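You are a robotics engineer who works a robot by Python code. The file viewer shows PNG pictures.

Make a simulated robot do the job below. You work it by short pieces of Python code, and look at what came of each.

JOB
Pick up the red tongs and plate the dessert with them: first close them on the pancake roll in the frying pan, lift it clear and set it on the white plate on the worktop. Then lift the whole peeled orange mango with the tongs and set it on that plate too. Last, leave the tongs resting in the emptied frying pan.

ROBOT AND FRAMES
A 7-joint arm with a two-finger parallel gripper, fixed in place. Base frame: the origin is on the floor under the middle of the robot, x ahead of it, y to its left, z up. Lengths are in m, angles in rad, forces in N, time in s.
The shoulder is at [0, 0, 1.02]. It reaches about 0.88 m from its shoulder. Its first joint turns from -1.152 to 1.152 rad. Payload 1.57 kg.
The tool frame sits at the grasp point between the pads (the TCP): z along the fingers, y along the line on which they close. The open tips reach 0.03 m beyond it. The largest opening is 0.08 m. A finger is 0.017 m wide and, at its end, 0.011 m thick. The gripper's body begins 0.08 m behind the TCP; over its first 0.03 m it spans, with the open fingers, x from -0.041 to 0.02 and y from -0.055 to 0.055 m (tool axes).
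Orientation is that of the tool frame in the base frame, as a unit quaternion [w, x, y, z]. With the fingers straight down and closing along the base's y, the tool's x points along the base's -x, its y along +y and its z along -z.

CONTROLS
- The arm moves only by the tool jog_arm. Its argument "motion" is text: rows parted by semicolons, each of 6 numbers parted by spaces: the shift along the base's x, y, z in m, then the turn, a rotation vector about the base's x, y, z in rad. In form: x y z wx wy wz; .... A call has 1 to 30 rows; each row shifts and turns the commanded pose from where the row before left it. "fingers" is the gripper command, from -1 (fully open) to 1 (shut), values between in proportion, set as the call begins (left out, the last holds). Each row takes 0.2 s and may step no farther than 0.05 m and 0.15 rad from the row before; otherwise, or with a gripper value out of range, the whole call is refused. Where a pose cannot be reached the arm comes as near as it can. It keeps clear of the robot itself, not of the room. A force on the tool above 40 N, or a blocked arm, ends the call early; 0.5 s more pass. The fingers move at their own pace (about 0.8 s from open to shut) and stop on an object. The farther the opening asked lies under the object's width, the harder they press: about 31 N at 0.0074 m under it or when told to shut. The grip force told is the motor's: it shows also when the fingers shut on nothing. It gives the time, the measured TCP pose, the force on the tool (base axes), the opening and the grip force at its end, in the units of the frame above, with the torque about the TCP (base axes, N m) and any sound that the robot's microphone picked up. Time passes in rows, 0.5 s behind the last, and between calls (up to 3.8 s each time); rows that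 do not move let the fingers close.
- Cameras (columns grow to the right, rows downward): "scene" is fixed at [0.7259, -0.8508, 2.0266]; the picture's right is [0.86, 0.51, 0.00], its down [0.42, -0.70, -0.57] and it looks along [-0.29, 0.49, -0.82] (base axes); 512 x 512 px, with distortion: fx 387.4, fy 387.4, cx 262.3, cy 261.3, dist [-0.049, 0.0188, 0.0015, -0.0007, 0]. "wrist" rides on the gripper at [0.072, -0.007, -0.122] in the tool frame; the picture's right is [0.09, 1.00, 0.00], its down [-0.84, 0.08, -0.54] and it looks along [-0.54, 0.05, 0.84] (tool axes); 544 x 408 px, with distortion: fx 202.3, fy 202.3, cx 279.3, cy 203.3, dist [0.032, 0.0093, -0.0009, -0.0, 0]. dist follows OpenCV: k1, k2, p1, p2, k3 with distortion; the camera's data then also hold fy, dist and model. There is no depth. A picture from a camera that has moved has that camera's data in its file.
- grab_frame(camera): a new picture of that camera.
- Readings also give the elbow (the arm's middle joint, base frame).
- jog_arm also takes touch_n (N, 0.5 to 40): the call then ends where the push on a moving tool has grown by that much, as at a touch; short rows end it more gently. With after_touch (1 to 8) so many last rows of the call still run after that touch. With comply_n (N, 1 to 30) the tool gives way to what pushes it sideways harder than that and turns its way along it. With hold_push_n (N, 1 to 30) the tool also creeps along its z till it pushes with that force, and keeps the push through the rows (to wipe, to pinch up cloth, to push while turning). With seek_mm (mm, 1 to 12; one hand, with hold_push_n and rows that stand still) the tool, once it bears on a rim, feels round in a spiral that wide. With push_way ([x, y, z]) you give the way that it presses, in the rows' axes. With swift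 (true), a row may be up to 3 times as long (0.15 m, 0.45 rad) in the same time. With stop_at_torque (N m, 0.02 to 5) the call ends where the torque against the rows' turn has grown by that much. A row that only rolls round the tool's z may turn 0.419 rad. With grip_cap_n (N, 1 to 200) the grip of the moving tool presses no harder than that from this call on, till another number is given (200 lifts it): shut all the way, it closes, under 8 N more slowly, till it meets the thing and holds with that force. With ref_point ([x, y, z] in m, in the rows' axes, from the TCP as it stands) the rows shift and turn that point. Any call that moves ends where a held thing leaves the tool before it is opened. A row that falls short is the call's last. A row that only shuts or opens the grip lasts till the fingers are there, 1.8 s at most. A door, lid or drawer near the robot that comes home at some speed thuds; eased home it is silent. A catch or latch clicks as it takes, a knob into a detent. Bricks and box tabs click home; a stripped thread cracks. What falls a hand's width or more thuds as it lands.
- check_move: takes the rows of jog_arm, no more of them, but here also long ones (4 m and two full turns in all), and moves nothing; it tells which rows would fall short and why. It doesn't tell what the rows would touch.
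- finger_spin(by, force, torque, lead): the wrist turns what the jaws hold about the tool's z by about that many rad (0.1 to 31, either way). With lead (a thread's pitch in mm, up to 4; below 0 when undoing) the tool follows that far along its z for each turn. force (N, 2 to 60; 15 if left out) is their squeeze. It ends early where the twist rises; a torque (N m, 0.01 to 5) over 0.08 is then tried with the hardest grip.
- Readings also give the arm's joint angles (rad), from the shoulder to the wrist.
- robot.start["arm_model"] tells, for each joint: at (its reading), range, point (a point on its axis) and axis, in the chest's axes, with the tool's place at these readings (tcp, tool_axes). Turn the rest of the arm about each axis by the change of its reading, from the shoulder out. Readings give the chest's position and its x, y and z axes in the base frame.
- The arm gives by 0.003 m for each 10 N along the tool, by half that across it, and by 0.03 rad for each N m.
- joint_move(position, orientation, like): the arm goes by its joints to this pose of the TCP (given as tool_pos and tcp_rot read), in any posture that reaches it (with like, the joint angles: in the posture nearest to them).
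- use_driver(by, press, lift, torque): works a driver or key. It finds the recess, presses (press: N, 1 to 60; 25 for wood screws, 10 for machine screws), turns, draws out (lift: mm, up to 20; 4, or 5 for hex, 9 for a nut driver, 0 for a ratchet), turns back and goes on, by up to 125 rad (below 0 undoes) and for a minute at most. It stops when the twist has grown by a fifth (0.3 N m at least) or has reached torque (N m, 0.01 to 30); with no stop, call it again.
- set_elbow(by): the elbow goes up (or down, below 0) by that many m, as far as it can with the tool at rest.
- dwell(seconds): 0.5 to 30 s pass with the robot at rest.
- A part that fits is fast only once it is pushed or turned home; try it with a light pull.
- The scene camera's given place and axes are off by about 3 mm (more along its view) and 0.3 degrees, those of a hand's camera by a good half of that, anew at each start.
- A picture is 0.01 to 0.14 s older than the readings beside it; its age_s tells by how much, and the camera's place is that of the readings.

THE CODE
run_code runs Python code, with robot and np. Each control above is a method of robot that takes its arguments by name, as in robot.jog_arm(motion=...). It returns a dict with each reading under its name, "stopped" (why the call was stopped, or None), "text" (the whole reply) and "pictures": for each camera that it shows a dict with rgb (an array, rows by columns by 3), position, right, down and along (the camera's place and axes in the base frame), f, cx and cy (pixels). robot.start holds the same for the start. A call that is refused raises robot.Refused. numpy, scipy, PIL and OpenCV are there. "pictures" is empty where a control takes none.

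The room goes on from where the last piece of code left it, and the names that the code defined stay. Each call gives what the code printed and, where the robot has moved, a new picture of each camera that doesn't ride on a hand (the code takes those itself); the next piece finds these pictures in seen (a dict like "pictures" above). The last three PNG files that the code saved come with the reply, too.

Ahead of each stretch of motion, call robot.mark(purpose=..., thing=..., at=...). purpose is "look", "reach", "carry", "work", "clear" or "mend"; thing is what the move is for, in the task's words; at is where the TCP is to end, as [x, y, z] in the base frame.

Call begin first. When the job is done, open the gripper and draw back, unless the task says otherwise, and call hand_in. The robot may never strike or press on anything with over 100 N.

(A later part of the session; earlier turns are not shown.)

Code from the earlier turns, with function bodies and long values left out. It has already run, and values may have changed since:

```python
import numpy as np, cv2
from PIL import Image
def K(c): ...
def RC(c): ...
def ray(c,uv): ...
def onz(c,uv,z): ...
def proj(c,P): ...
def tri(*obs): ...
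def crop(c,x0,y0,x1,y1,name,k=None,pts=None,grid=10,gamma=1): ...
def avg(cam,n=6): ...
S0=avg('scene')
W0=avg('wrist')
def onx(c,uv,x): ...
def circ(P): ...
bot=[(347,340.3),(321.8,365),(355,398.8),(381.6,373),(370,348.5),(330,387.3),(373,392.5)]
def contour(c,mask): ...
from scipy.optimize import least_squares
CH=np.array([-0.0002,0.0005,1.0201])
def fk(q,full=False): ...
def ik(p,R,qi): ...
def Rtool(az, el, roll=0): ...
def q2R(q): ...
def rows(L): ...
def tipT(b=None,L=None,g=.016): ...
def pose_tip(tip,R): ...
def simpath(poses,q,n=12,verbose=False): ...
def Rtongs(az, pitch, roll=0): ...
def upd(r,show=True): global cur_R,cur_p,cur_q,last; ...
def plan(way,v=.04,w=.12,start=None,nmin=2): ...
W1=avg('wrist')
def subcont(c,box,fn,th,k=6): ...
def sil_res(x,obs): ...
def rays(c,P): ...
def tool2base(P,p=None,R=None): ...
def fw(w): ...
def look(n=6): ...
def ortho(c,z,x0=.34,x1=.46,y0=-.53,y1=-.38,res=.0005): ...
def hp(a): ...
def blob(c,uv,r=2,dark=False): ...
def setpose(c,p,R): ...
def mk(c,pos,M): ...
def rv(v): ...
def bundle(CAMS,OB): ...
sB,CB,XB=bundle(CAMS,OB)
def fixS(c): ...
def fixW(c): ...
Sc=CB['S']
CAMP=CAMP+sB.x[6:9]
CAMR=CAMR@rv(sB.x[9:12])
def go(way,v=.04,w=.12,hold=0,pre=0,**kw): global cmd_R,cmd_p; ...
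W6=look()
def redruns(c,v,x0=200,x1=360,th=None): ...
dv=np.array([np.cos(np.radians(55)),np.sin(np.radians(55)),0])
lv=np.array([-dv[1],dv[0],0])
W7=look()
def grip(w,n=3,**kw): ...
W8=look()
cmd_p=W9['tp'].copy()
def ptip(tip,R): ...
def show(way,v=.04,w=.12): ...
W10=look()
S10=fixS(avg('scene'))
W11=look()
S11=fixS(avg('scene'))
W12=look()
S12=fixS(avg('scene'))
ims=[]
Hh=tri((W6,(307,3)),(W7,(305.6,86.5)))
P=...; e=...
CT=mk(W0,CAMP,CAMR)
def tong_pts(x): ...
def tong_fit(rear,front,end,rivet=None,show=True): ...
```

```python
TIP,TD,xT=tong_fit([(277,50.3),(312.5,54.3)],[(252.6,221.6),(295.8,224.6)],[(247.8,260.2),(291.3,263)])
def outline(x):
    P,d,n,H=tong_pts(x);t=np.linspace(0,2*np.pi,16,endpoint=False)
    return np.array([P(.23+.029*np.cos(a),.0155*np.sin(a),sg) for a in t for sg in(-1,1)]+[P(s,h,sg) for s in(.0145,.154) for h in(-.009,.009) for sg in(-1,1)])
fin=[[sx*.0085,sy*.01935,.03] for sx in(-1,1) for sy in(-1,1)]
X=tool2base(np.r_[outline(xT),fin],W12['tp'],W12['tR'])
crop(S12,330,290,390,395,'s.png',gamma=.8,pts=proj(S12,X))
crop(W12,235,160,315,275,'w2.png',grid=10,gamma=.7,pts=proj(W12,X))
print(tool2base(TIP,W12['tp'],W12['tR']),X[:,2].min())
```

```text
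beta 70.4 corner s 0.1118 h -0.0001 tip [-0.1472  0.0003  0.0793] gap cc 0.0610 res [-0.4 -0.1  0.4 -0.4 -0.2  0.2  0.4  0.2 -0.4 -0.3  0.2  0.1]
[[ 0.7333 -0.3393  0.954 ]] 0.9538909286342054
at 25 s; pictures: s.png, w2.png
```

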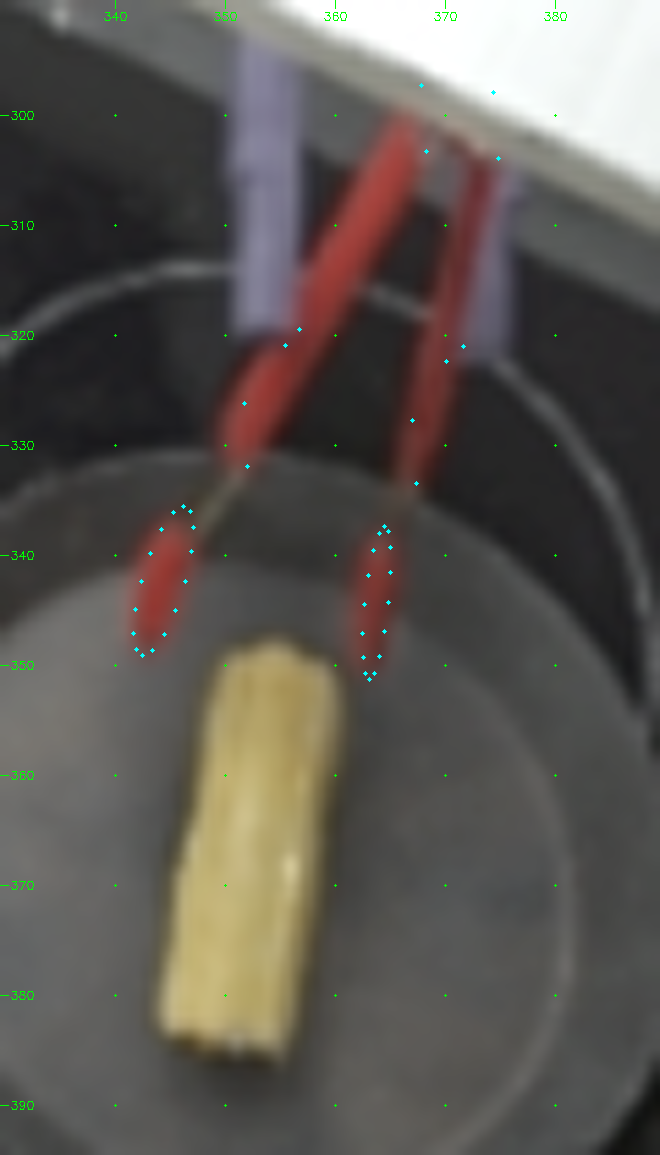

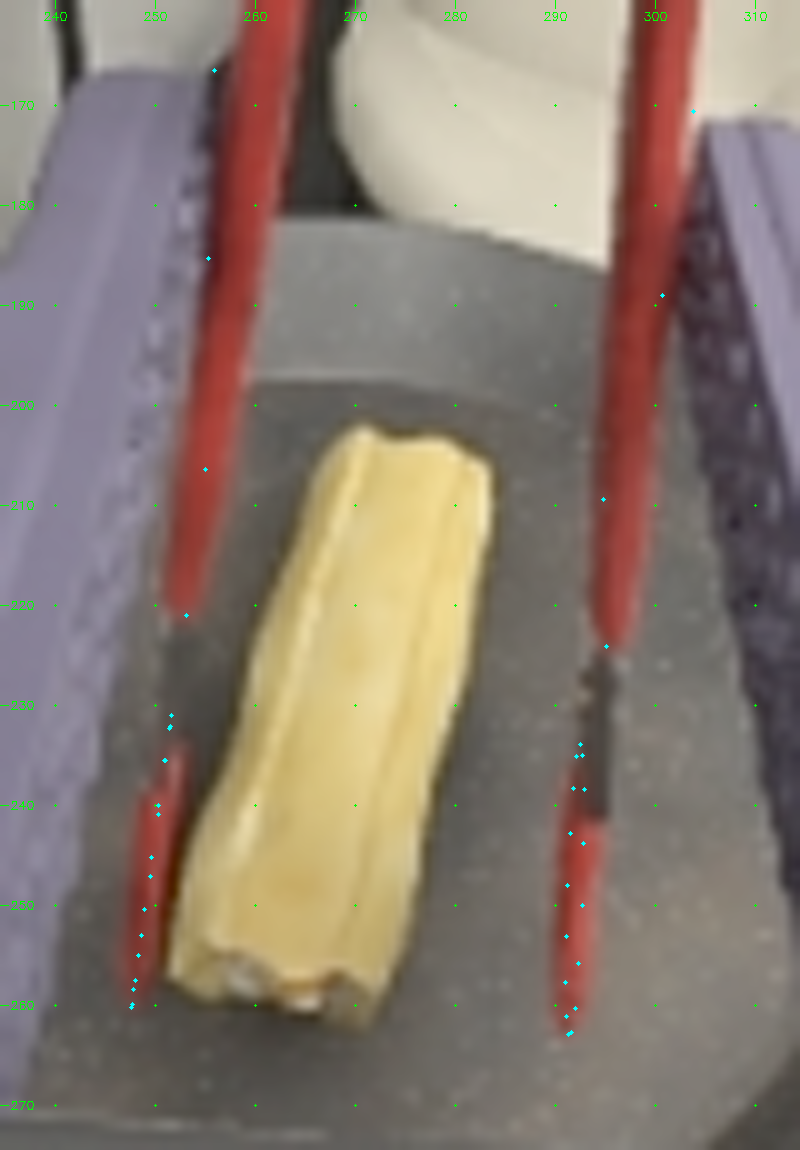

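```python
botW=[(219,240),(229,212),(244,204),(333,240),(326,217),(314,203),(221,253),(331,257)]
for z in (.925,.93,.935): print(z,circ([onz(Sc,p,z) for p in bot]),circ([onz(W10,p,z) for p in botW]+[onz(W12,(266,197.6),z),onz(W12,(285,200.5),z)]),circ([onz(W10,p,z) for p in botW[:3]]+[onz(W12,(266,197.6),z),onz(W12,(285,200.5),z)]))
print([onz(W12,p,.943) for p in [(259.3,228),(280.3,230),(251.5,255),(275.5,252),(265.5,208),(283.5,210)]])
print([onz(Sc,p,.943) for p in [(346,367),(358.7,368)]])
for az in (-58,-60,-62):
    p,R=ptip([.756,-.387,.933],Rtool(az,14));print(az,np.linalg.norm(p-.221*R[:,2]-CH),np.linalg.norm(p+[0,0,.03]-.221*R[:,2]-CH))
th=np.linspace(0,2*np.pi,60);cc,rr,_=circ([onz(Sc,p,.93) for p in bot])
crop(W12,190,170,350,285,'w2.png',grid=10,gamma=.6,pts=proj(W12,np.c_[cc[0]+rr*np.cos(th),cc[1]+rr*np.sin(th),th*0+.93]))
```

```text
0.925 (array([ 0.757 , -0.3837]), np.float64(0.0875811383126466), np.float64(0.0003609832080727017)) (array([ 0.7419, -0.3956]), np.float64(0.10233176462301764), np.float64(0.007747293371114002)) (array([ 0.7633, -0.3917]), np.float64(0.08566932336542908), np.float64(0.0014178909990732829))
0.93 (array([ 0.7569, -0.3859]), np.float64(0.08718321803223117), np.float64(0.00035934309991527785)) (array([ 0.7409, -0.3923]), np.float64(0.10066393097538802), np.float64(0.007639127158387823)) (array([ 0.762 , -0.3885]), np.float64(0.08421960133428147), np.float64(0.0013931941690142615))
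0.935 (array([ 0.7568, -0.388 ]), np.float64(0.08678529775181457), np.float64(0.00035770299175788415)) (array([ 0.7398, -0.3891]), np.float64(0.09899608951267604), np.float64(0.007530980993281125)) (array([ 0.7606, -0.3853]), np.float64(0.0827698573068654), np.float64(0.0013685915898308293))
[array([ 0.7742, -0.3823,  0.943 ]), array([ 0.742 , -0.3955,  0.943 ]), array([ 0.7604, -0.3341,  0.943 ]), array([ 0.7312, -0.3553,  0.943 ]), array([ 0.786 , -0.4263,  0.943 ]), array([ 0.7555, -0.4381,  0.943 ])]
[array([ 0.741, -0.396,  0.943]), array([ 0.7739, -0.3802,  0.943 ])]
-58 0.6565961638532655 0.6631155128132318
-60 0.6626792249486133 0.6691393099536345
-62 0.6690391361282508 0.6754383958718718
at 25 s; pictures: w2.png
```

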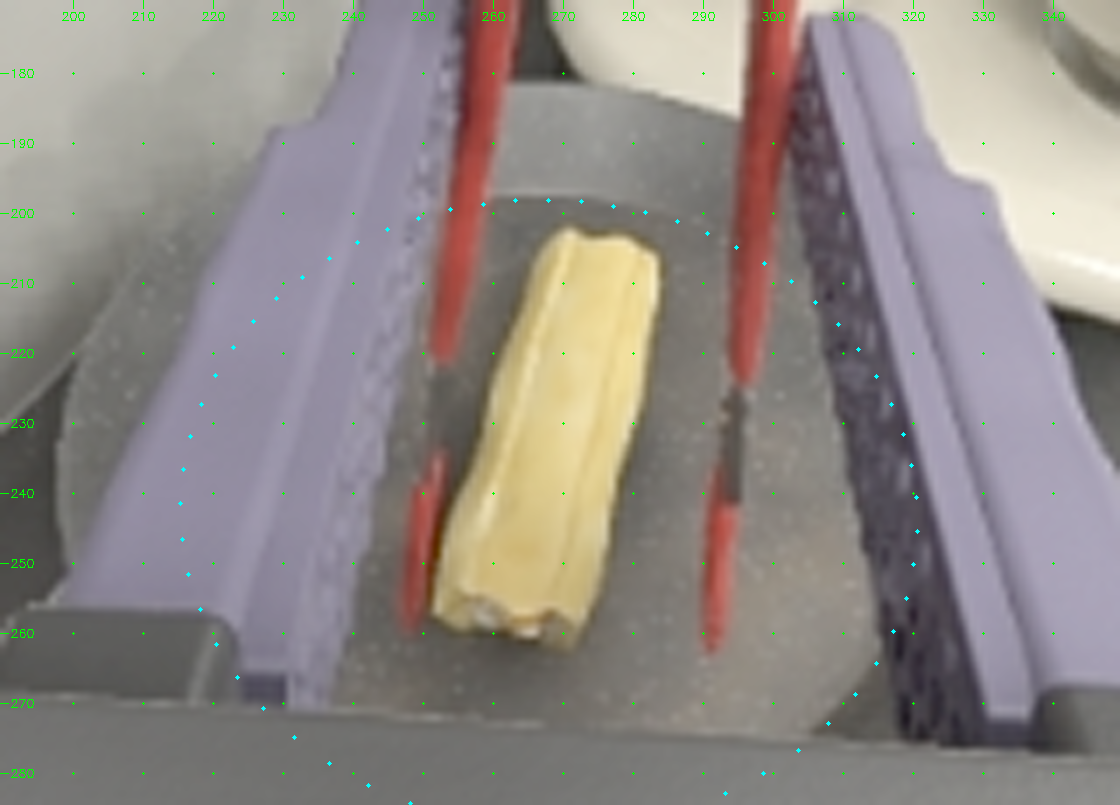

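```python
Rr=Rtool(-57,13)
way=[ptip([.750,-.367,.951],Rtool(-60,13.3)),ptip([.7565,-.3865,.9345],Rr)]
robot.mark(purpose='reach',thing='pancake roll',at=way[-1][0].round(3).tolist())
go(way,v=.01,w=.03)
W13=look();S13=fixS(avg('scene'));X=tool2base(outline(xT),W13['tp'],W13['tR']);print(tool2base(TIP,W13['tp'],W13['tR']))
crop(S13,325,310,385,400,'s.png',gamma=.8,pts=proj(S13,X))
crop(W13,225,190,325,290,'w2.png',grid=10,gamma=.7,pts=proj(W13,X))
```

```text
time: 26.7
tool_pos: [0.733, -0.3488, 1.0938]
tcp_rot: [0.296, 0.689, -0.376, 0.545]
ft_force: [-0.7, -0.2, -0.1]
ft_torque: [0.02, 0.05, -0.02]
gripper_width: 0.0387
finger_force: 2.5
joint angles: [0.267, 1.105, 0.091, 0.471, -1.33, 0.731, -1.684]
elbow: [0.3335, -0.097, 1.1459]
joints allow a turn about the tool's z of: [4.887, -1.222]
rows 8 pos err [ 0.0003  0.0005 -0.002 ] [ 0.0007  0.0006 -0.002 ] rot err [ 0.0065  0.0019 -0.0027] [ 0.006   0.0006 -0.0019]
[[ 0.7566 -0.385   0.9325]]
at 27 s; pictures: scene, s.png, w2.png
```

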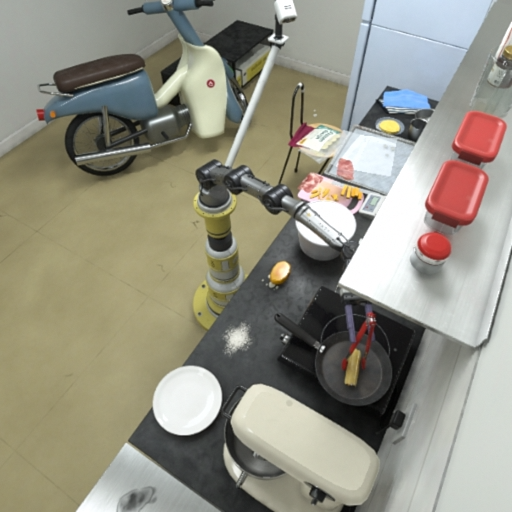

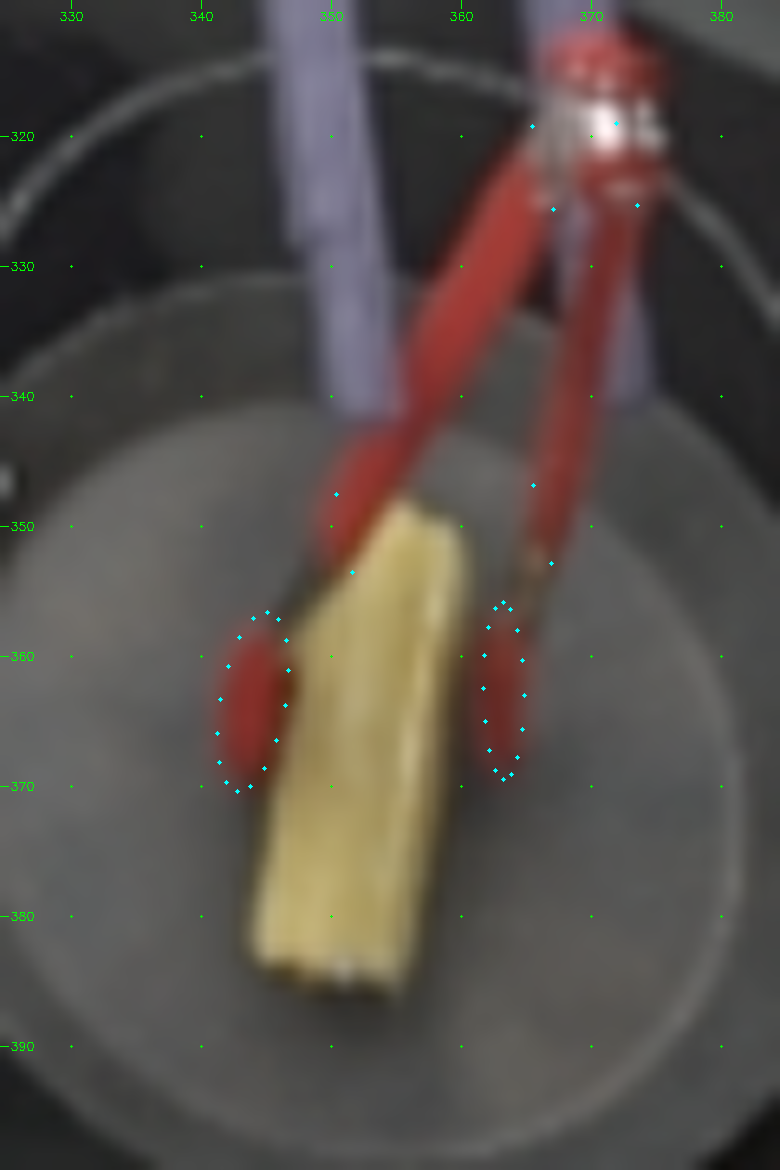

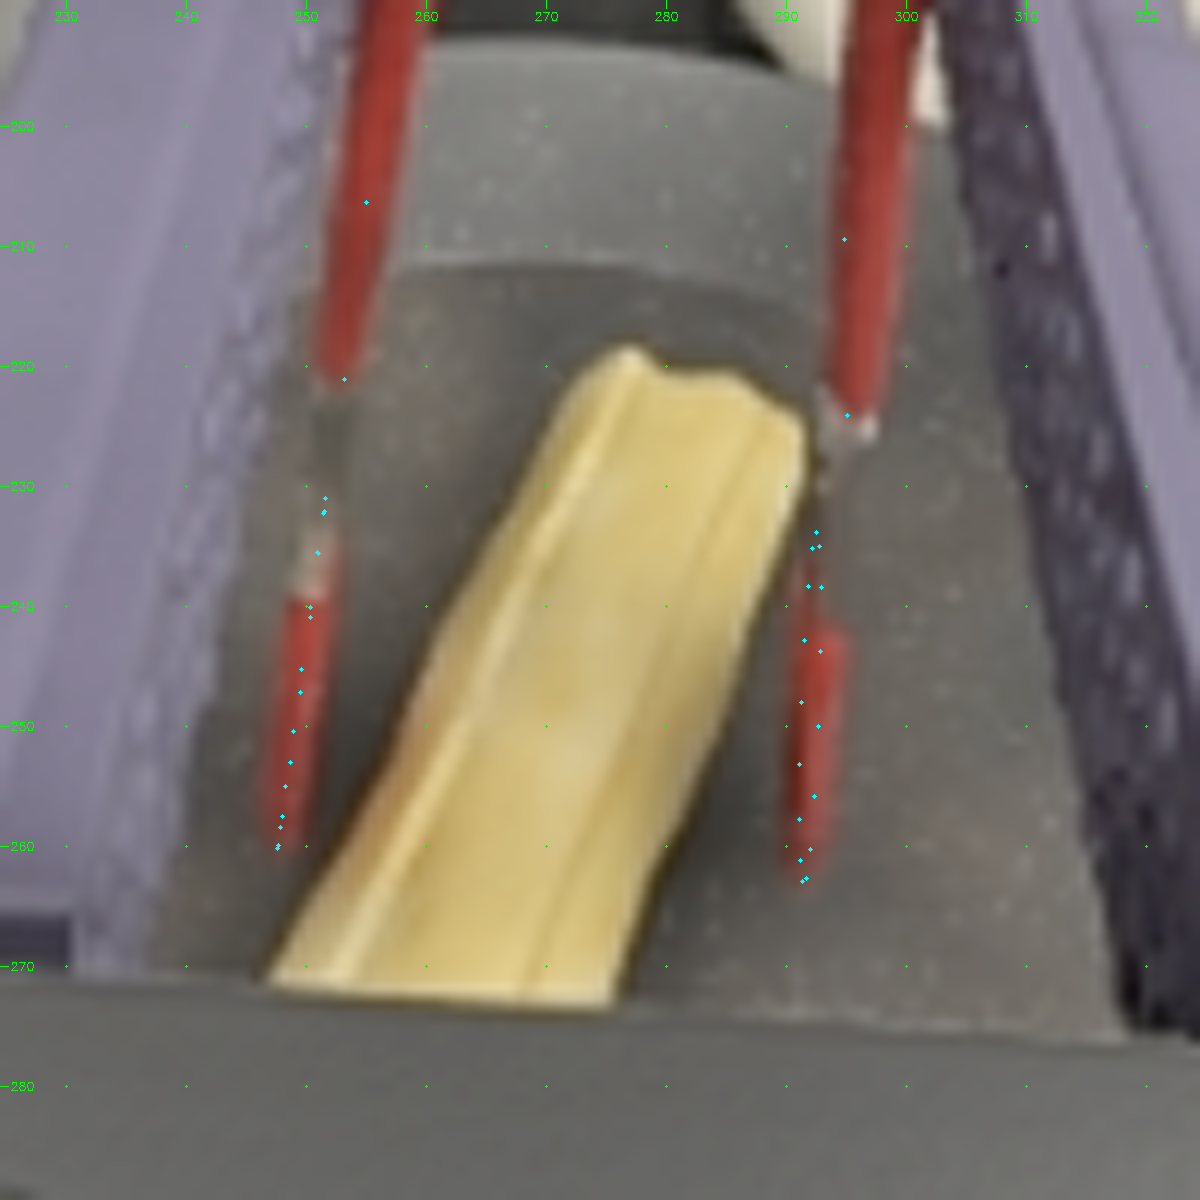

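```python
robot.mark(purpose='work',thing='pancake roll',at=cmd_p.round(3).tolist())
r=grip(0,2,grip_cap_n=11)
W14=look();S14=fixS(avg('scene'));print(tool2base(TIP,W14['tp'],W14['tR']))
crop(S14,325,310,385,400,'s.png',gamma=.8)
crop(W14,215,30,345,290,'w2.png',grid=10,gamma=.7)
```

```text
asked 0 width 0.0258 force 8.6 mean [0.2, -0.12, 0.05] None
[[ 0.7565 -0.3853  0.9326]]
at 29 s; pictures: scene, s.png, w2.png
```

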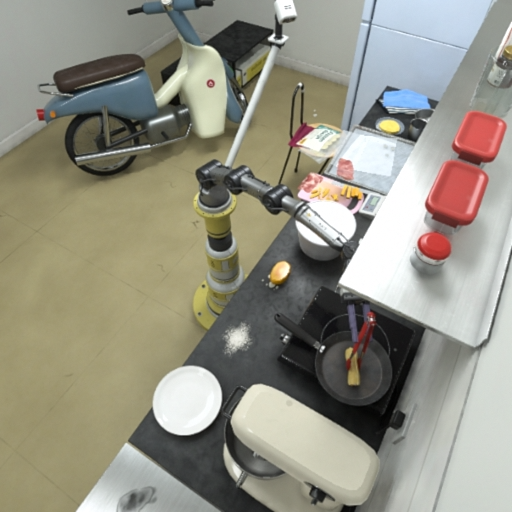

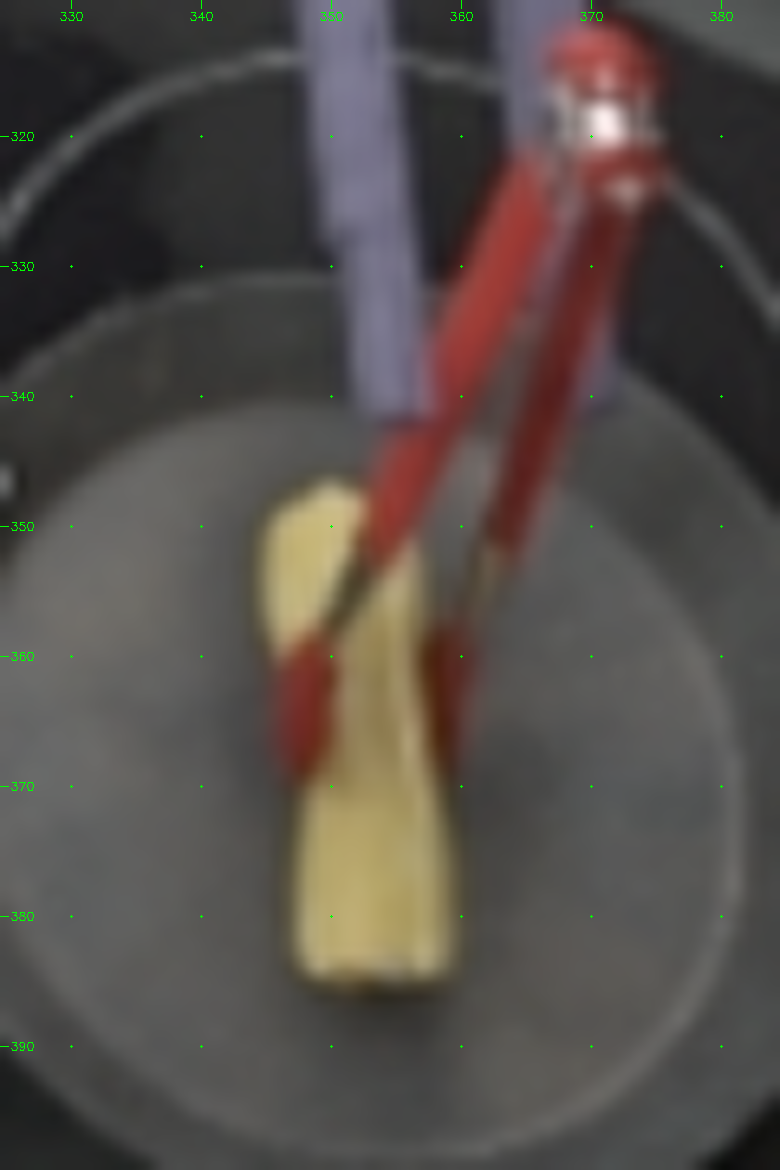

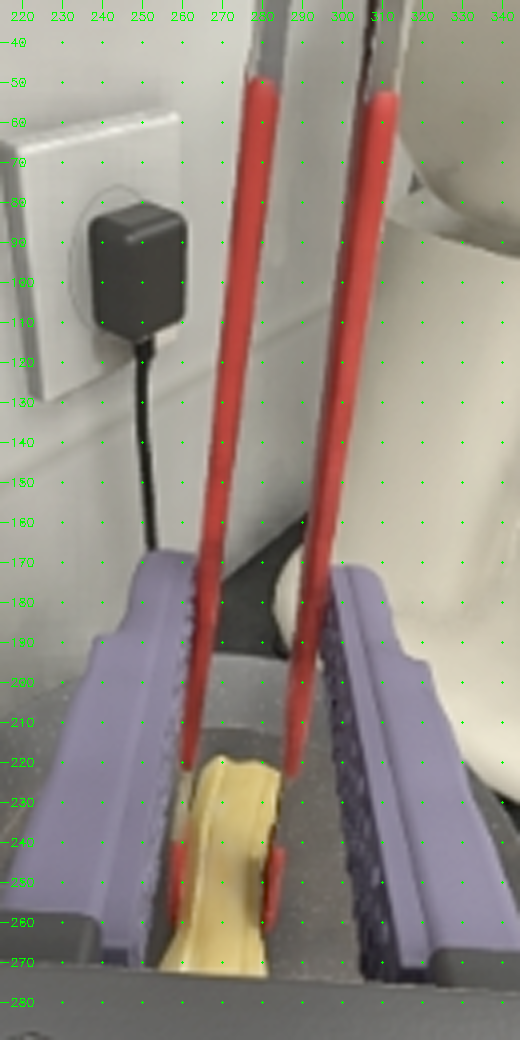

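```python
print('mixer handle',tri((Sc,(238,386)),(W10,(480,81))))
way=[ptip([.754,-.383,.96],Rr),ptip([.735,-.38,1.005],Rr)]
robot.mark(purpose='carry',thing='pancake roll',at=ptip([.413,-.68,.868],Rtool(-72,13))[0].round(3).tolist())
go(way,v=.015,w=.03)
W15=look();S15=fixS(avg('scene'));print(tool2base(TIP,W15['tp'],W15['tR']))
crop(S15,315,300,395,400,'s.png',gamma=.8)
crop(W15,215,30,345,290,'w2.png',grid=10,gamma=.7)
```

```text
mixer handle (array([ 0.5466, -0.6484,  1.151 ]), [0.0006, 0.0006])
time: 31.1
tool_pos: [0.7121, -0.3432, 1.165]
tcp_rot: [0.298, 0.688, -0.375, 0.545]
ft_force: [0.7, 0.6, -1.9]
ft_torque: [0.04, 0.02, 0.02]
gripper_width: 0.0247
finger_force: 9.0
joint angles: [0.265, 0.967, 0.065, 0.565, -1.258, 0.752, -1.785]
elbow: [0.3154, -0.0831, 1.1944]
joints allow a turn about the tool's z of: [4.887, -1.222]
rows 7 pos err [ 0.0009 -0.0004 -0.0013] [ 0.0004  0.0013 -0.0008] rot err [ 0.0021  0.0029 -0.0043] [ 0.0038  0.0026 -0.0012]
[[ 0.7348 -0.3795  1.0043]]
at 31 s; pictures: scene, s.png, w2.png
```

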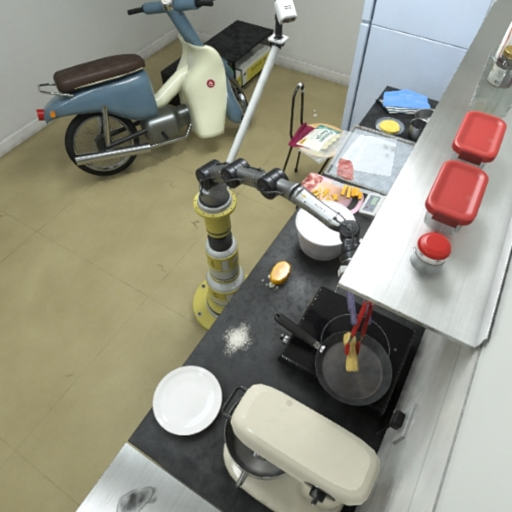

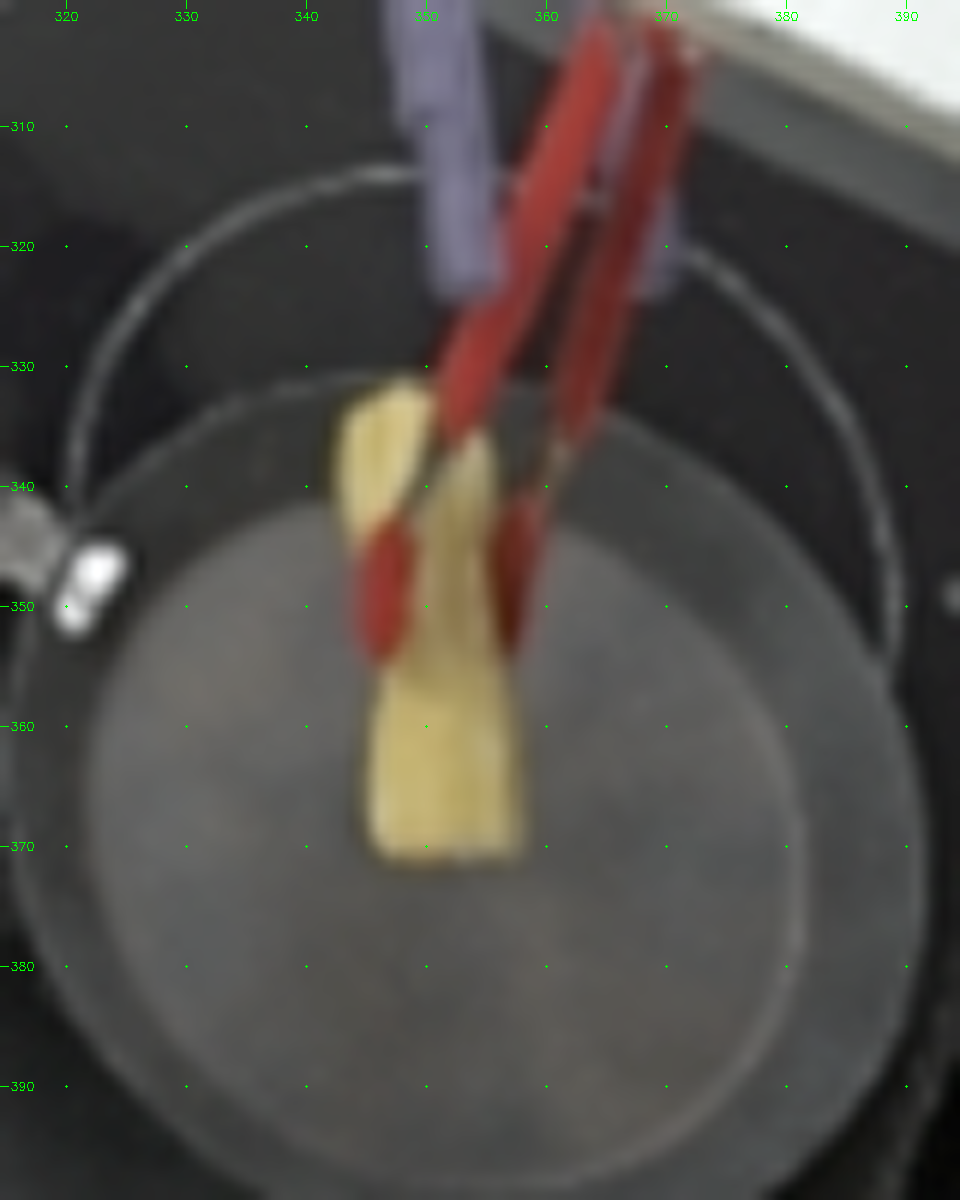

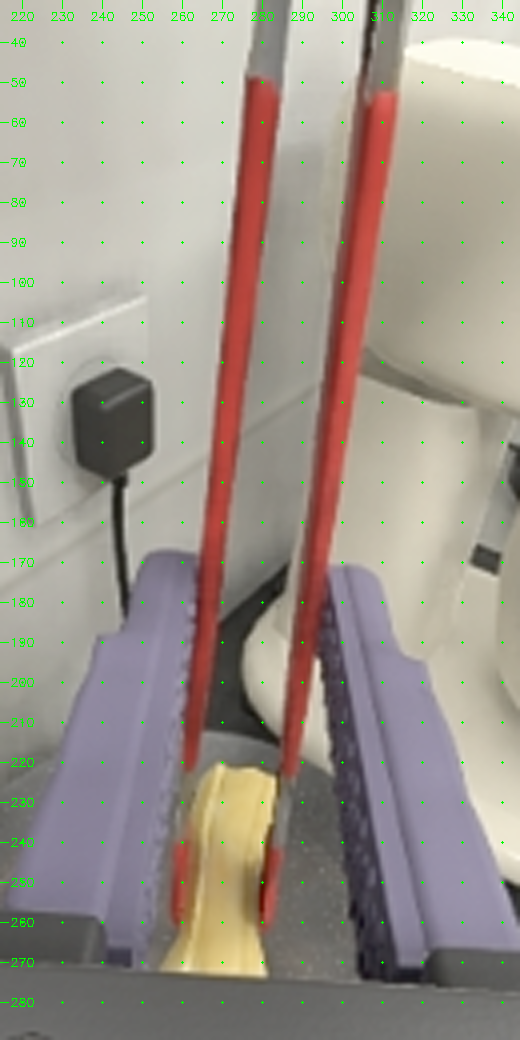

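```python
PC=np.array([.382,-.691,0]);AZP=-78;lat=np.array([-np.sin(np.radians(AZP)),np.cos(np.radians(AZP)),0])
Rpl=Rtool(AZP,13);tr=PC+lat*.034
way=[ptip([.60,-.40,1.03],Rtool(-64,13)),ptip([.455,-.50,1.0],Rtool(-76,13)),ptip(tr+[0,0,.905],Rpl)]
show(way,v=.032)
```

```text
tip [ 0.735 -0.38   1.005] tcp [ 0.711 -0.343  1.166] wrist [ 0.594 -0.162  1.216] 0.646 [ 0.27  0.96  0.07  0.57 -1.27  0.75 -1.78] 0.0 ytilt -0.0
tip [ 0.726 -0.38   1.008] tcp [ 0.703 -0.343  1.169] wrist [ 0.587 -0.162  1.219] 0.64 [ 0.27  0.91  0.11  0.62 -1.3   0.74 -1.73] 0.0 ytilt -0.0
tip [ 0.701 -0.382  1.015] tcp [ 0.678 -0.344  1.176] wrist [ 0.565 -0.161  1.226] 0.623 [ 0.28  0.77  0.19  0.74 -1.38  0.74 -1.63] 0.0 ytilt -0.0
tip [ 0.668 -0.386  1.023] tcp [ 0.646 -0.348  1.184] wrist [ 0.539 -0.161  1.234] 0.602 [ 0.29  0.63  0.27  0.86 -1.44  0.74 -1.53] 0.0 ytilt -0.0
tip [ 0.636 -0.392  1.028] tcp [ 0.615 -0.353  1.189] wrist [ 0.513 -0.163  1.239] 0.582 [ 0.31  0.52  0.33  0.96 -1.5   0.75 -1.46] 0.0 ytilt -0.0
tip [ 0.605 -0.399  1.03 ] tcp [ 0.586 -0.359  1.191] wrist [ 0.49  -0.166  1.241] 0.563 [ 0.33  0.43  0.38  1.04 -1.54  0.76 -1.4 ] 0.0 ytilt 0.0
tip [ 0.574 -0.409  1.029] tcp [ 0.556 -0.368  1.19 ] wrist [ 0.468 -0.172  1.24 ] 0.545 [ 0.35  0.36  0.42  1.11 -1.57  0.77 -1.34] 0.0 ytilt 0.0
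tip [ 0.541 -0.424  1.025] tcp [ 0.525 -0.383  1.186] wrist [ 0.446 -0.183  1.236] 0.529 [ 0.39  0.29  0.46  1.17 -1.61  0.78 -1.29] 0.0 ytilt 0.0
tip [ 0.509 -0.444  1.019] tcp [ 0.495 -0.402  1.18 ] wrist [ 0.426 -0.198  1.23 ] 0.515 [ 0.44  0.25  0.5   1.22 -1.64  0.79 -1.24] 0.0 ytilt 0.0
tip [ 0.481 -0.467  1.012] tcp [ 0.469 -0.424  1.173] wrist [ 0.409 -0.217  1.223] 0.506 [ 0.49  0.22  0.53  1.25 -1.68  0.78 -1.2 ] 0.0 ytilt 0.0
tip [ 0.461 -0.49   1.004] tcp [ 0.45  -0.447  1.165] wrist [ 0.397 -0.238  1.215] 0.502 [ 0.54  0.22  0.55  1.25 -1.71  0.76 -1.16] 0.0 ytilt 0.0
tip [ 0.45  -0.512  0.995] tcp [ 0.439 -0.469  1.157] wrist [ 0.388 -0.26   1.206] 0.504 [ 0.59  0.23  0.56  1.23 -1.75  0.73 -1.14] 0.0 ytilt 0.0
tip [ 0.44  -0.537  0.985] tcp [ 0.43  -0.493  1.146] wrist [ 0.381 -0.284  1.196] 0.507 [ 0.64  0.26  0.57  1.21 -1.79  0.7  -1.11] 0.0 ytilt 0.0
tip [ 0.432 -0.563  0.972] tcp [ 0.423 -0.519  1.133] wrist [ 0.375 -0.31   1.183] 0.513 [ 0.69  0.3   0.58  1.17 -1.83  0.66 -1.08] 0.0 ytilt 0.0
tip [ 0.425 -0.59   0.958] tcp [ 0.416 -0.547  1.119] wrist [ 0.369 -0.337  1.169] 0.522 [ 0.74  0.36  0.58  1.12 -1.87  0.63 -1.05] 0.0 ytilt 0.0
tip [ 0.42  -0.62   0.941] tcp [ 0.411 -0.577  1.103] wrist [ 0.365 -0.366  1.152] 0.534 [ 0.79  0.43  0.58  1.05 -1.91  0.59 -1.03] 0.0 ytilt 0.0
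tip [ 0.416 -0.651  0.924] tcp [ 0.408 -0.608  1.085] wrist [ 0.363 -0.397  1.135] 0.551 [ 0.83  0.52  0.56  0.97 -1.94  0.55 -1.02] 0.0 ytilt 0.0
tip [ 0.415 -0.676  0.91 ] tcp [ 0.406 -0.632  1.071] wrist [ 0.362 -0.422  1.121] 0.565 [ 0.86  0.6   0.53  0.91 -1.94  0.52 -1.02] 0.0 ytilt 0.0
tip [ 0.415 -0.684  0.905] tcp [ 0.406 -0.641  1.066] wrist [ 0.362 -0.43   1.116] 0.571 [ 0.87  0.63  0.52  0.88 -1.94  0.51 -1.03] 0.0 ytilt 0.0
18 every row is in reach
at 31 s; pictures: scene
```

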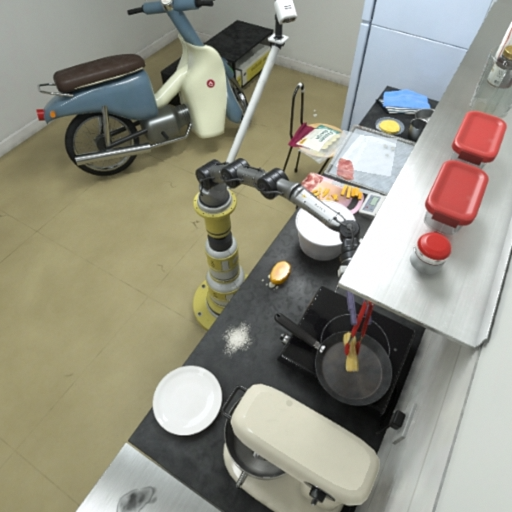

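```python
robot.mark(purpose='carry',thing='pancake roll',at=ptip(tr+[0,0,.868],Rpl)[0].round(3).tolist())
go(way,v=.03)
W16=look();S16=fixS(avg('scene'));print(tool2base(TIP,W16['tp'],W16['tR']))
th=np.linspace(0,2*np.pi,40);ring=lambda r,z:np.c_[PC[0]+r*np.cos(th),PC[1]+r*np.sin(th),th*0+z]
crop(S16,140,330,250,445,'s.png',gamma=2)
crop(W16,190,30,380,290,'w2.png',grid=10,gamma=2,pts=proj(W16,ring(.098,.879)))
```

```text
time: 35.3
tool_pos: [0.4057, -0.6401, 1.0659]
tcp_rot: [0.391, 0.609, -0.492, 0.484]
ft_force: [0.2, -0.6, -1.8]
ft_torque: [0.09, 0.0, 0.02]
gripper_width: 0.0249
finger_force: 9.1
joint angles: [0.873, 0.63, 0.515, 0.888, -1.95, 0.513, -1.023]
elbow: [0.1865, -0.2224, 1.2185]
joints allow a turn about the tool's z of: [4.712, -2.094]
rows 19 pos err [-0.0007  0.0006 -0.0004] [-0.0007  0.0003 -0.0005] rot err [0.0008 0.0002 0.0023] [0.0011 0.0004 0.0014]
[[ 0.415  -0.683   0.9045]]
at 35 s; pictures: scene, s.png, w2.png
```

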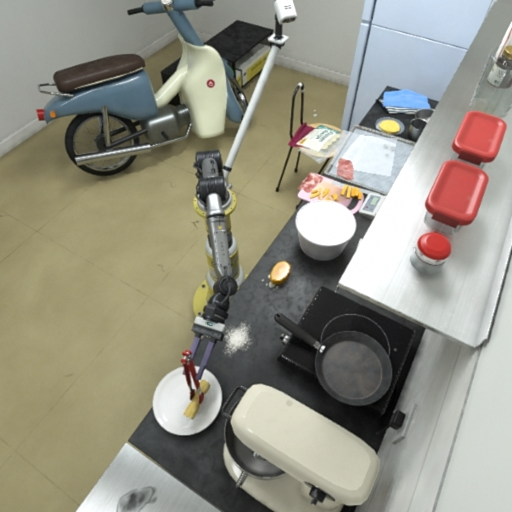

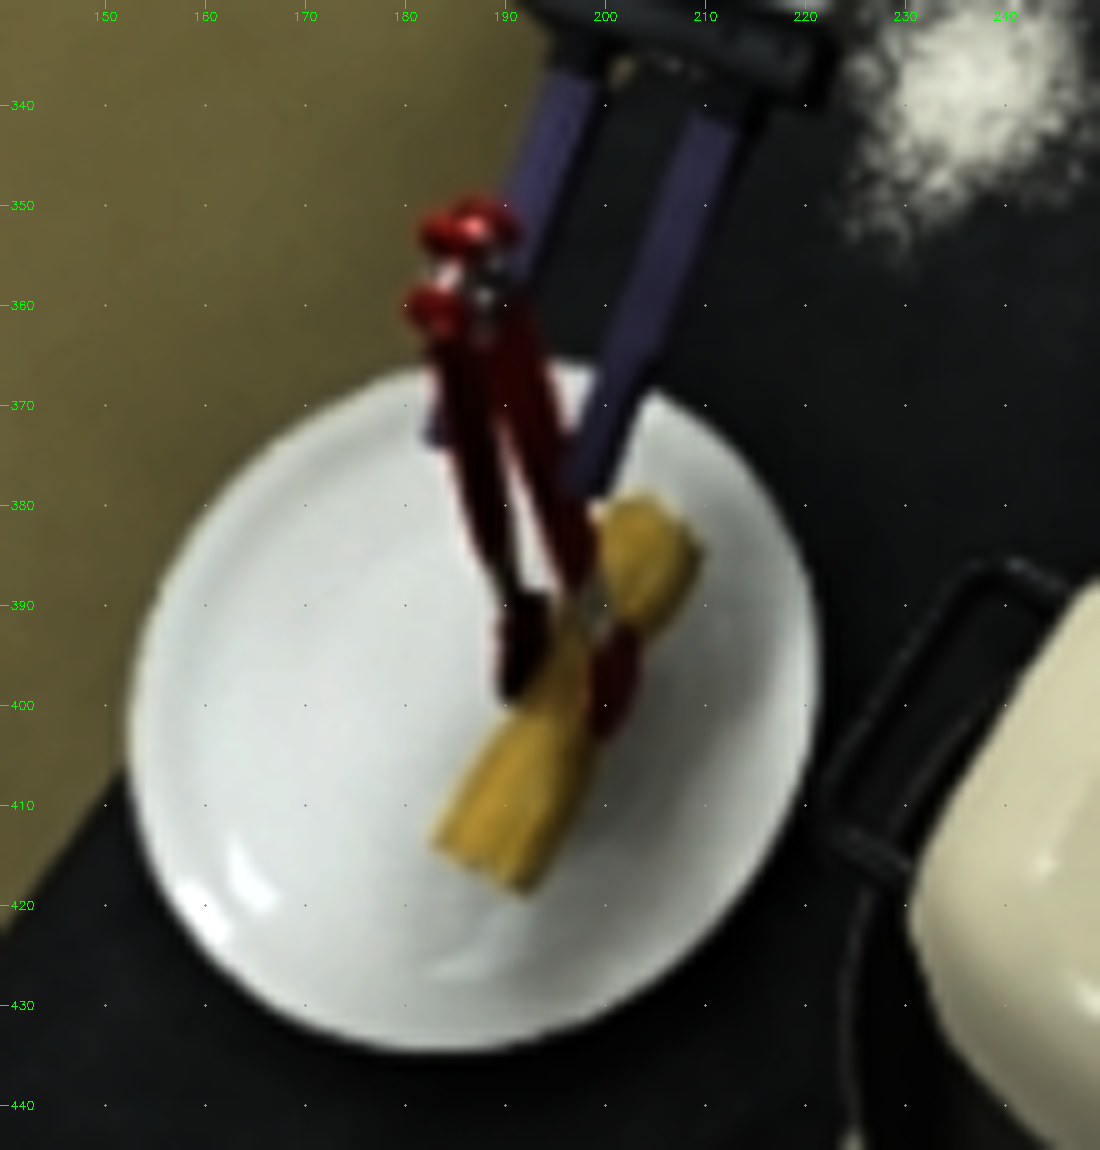

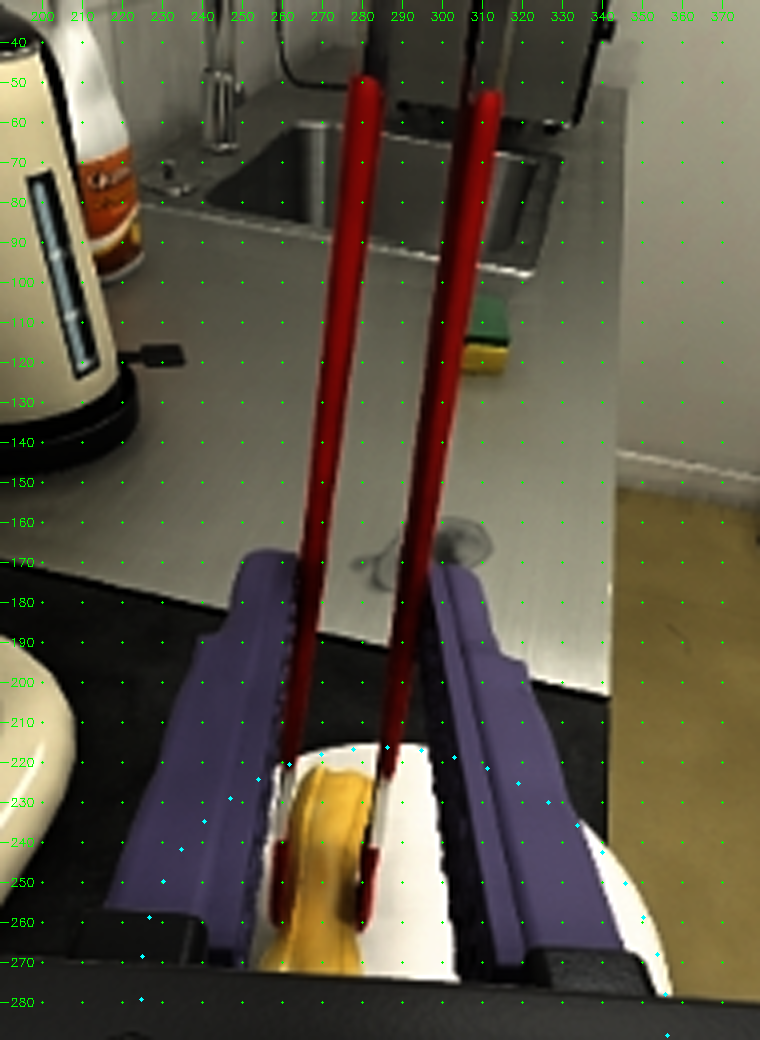

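```python
go([ptip(tr+[0,-.001,.870],Rpl)],v=.008,hold=4)
W17=look();S17=fixS(avg('scene'));print(tool2base(TIP,W17['tp'],W17['tR']))
crop(S17,140,330,250,445,'s.png',gamma=1.5)
ims=[]
for c in (W14,W16,W17):
    crop(c,245,200,305,280,'t.png',k=8,grid=10);ims.append(np.array(Image.open('t.png')))
Image.fromarray(np.hstack(ims)).save('t.png')
```

```text
time: 37.3
tool_pos: [0.4074, -0.6411, 1.0313]
tcp_rot: [0.391, 0.609, -0.492, 0.484]
ft_force: [0.1, -0.1, -0.6]
mean force: [0.04, -0.17, -0.63]
ft_torque: [0.02, -0.02, 0.0]
gripper_width: 0.0245
finger_force: 8.7
joint angles: [0.873, 0.656, 0.581, 0.85, -2.037, 0.536, -0.922]
elbow: [0.1918, -0.2276, 1.1974]
joints allow a turn about the tool's z of: [4.538, -2.094]
rows 10 pos err [0.001  0.0006 0.    ] [ 0.0004 -0.0001  0.0006] rot err [0.0008 0.0002 0.0023] [ 0.0001 -0.0008  0.001 ]
[[ 0.4158 -0.6845  0.8705]]
at 37 s; pictures: scene, s.png, t.png
```

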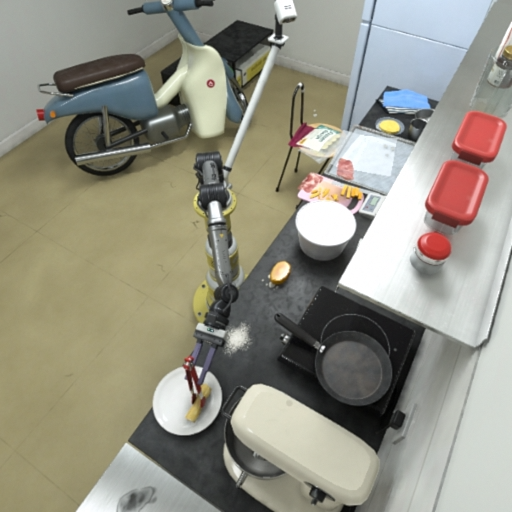

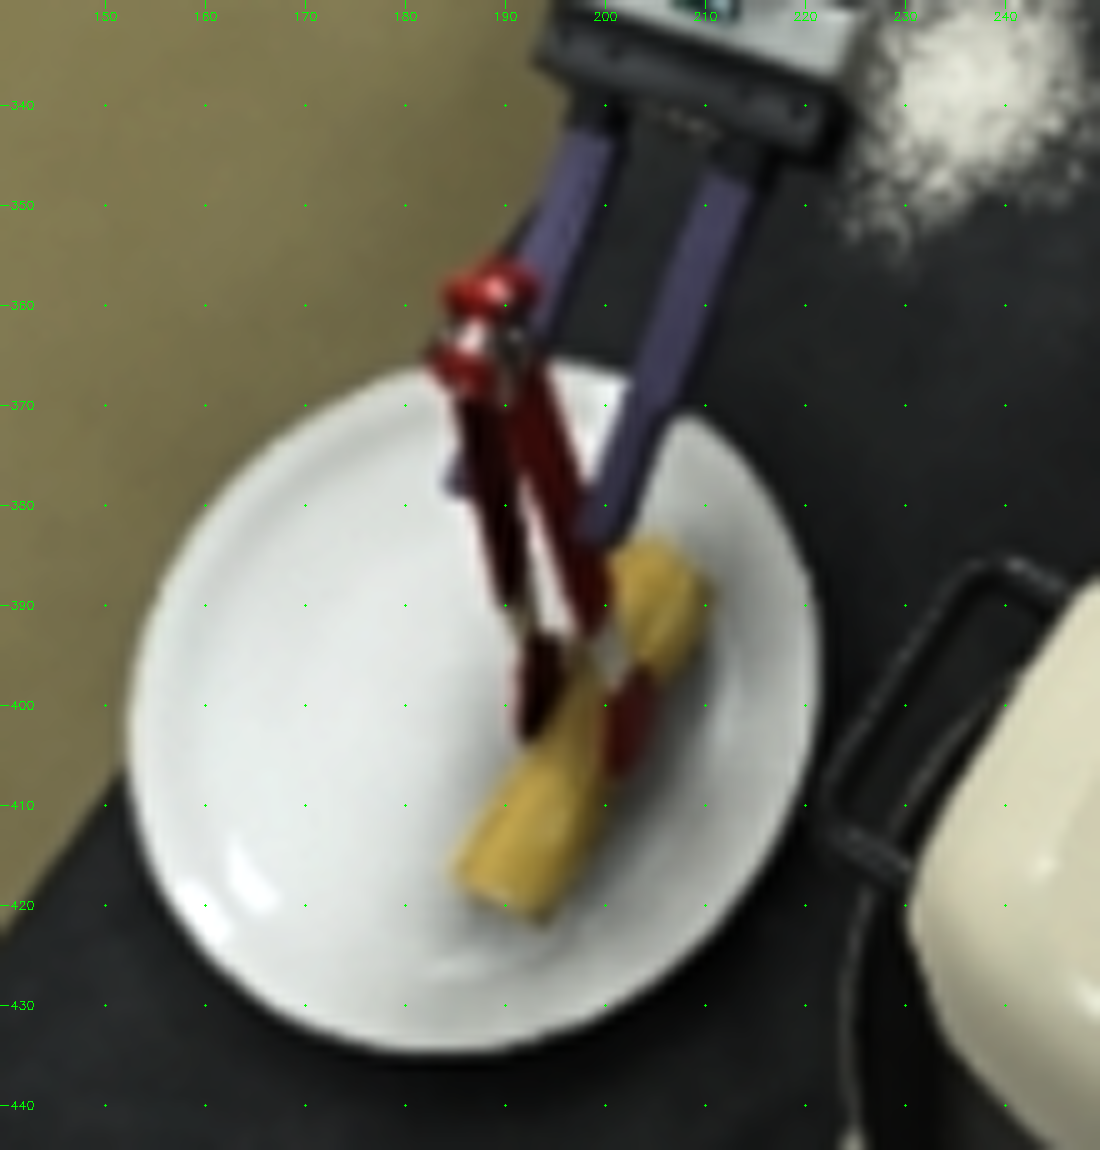

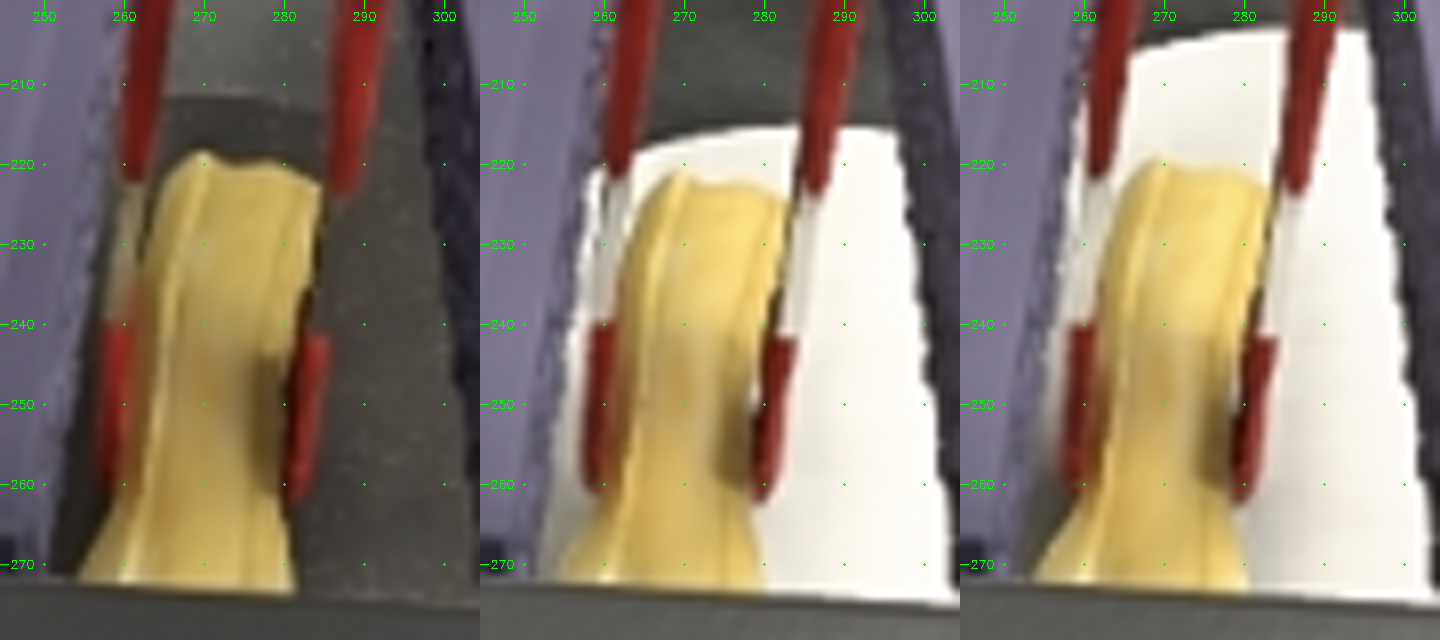

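```python
way=[ptip(tr+[-.002,.008,.925],Rpl)]
robot.mark(purpose='clear',thing='pancake roll',at=way[-1][0].round(3).tolist())
go(way,v=.02,pre=3,fingers=fw(.036))
W18=look();S18=fixS(avg('scene'));X=tool2base(outline(xT),W18['tp'],W18['tR'])
crop(S18,140,330,250,445,'s.png',gamma=1.5)
crop(W18,215,30,345,290,'w2.png',grid=10,pts=proj(W18,X))
# mango top outline in the scene picture
top=subcont(S0,(269,252,298,290),lambda a:np.where(a[...,0]-a[...,2]>5,a[...,1],0)+np.where(a[...,2]>200,255,0),150)
for z in (.888,.893):
    P=np.array([onz(Sc,p,z) for p in top]);e=cv2.fitEllipse((P[:,:2]*1000).astype(np.float32));print(e)
    t1=subcont(W1,(240,225,290,270),lambda a:np.where(a[...,0]-a[...,2]>60,a[...,0],0),215);P=np.array([onz(CB['W1'],p,z) for p in t1]);print(cv2.fitEllipse((P[:,:2]*1000).astype(np.float32)))
```

```text
time: 39.3
tool_pos: [0.4058, -0.6331, 1.0858]
tcp_rot: [0.39, 0.609, -0.493, 0.484]
ft_force: [0.5, 0.0, -1.2]
ft_torque: [0.04, 0.03, -0.01]
gripper_width: 0.0365
finger_force: 2.5
joint angles: [0.864, 0.592, 0.496, 0.925, -1.906, 0.513, -1.068]
elbow: [0.1826, -0.2145, 1.2321]
joints allow a turn about the tool's z of: [4.712, -1.92]
rows 7 pos err [ 0.0014 -0.0004 -0.0005] [ 0.0007  0.0008 -0.001 ] rot err [ 0.003  -0.0016  0.0021] [0.0022 0.0001 0.0013]
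((398.91632080078125, -170.44024658203125), (56.97956466674805, 94.4064712524414), 175.60580444335938)
((398.8434753417969, -169.65443420410156), (55.62596130371094, 88.57038116455078), 176.35020446777344)
((400.35723876953125, -173.4339141845703), (56.729103088378906, 93.99150085449219), 175.60580444335938)
((399.0057067871094, -179.64239501953125), (54.01540756225586, 86.00597381591797), 176.35020446777344)
at 39 s; pictures: scene, s.png, w2.png
```

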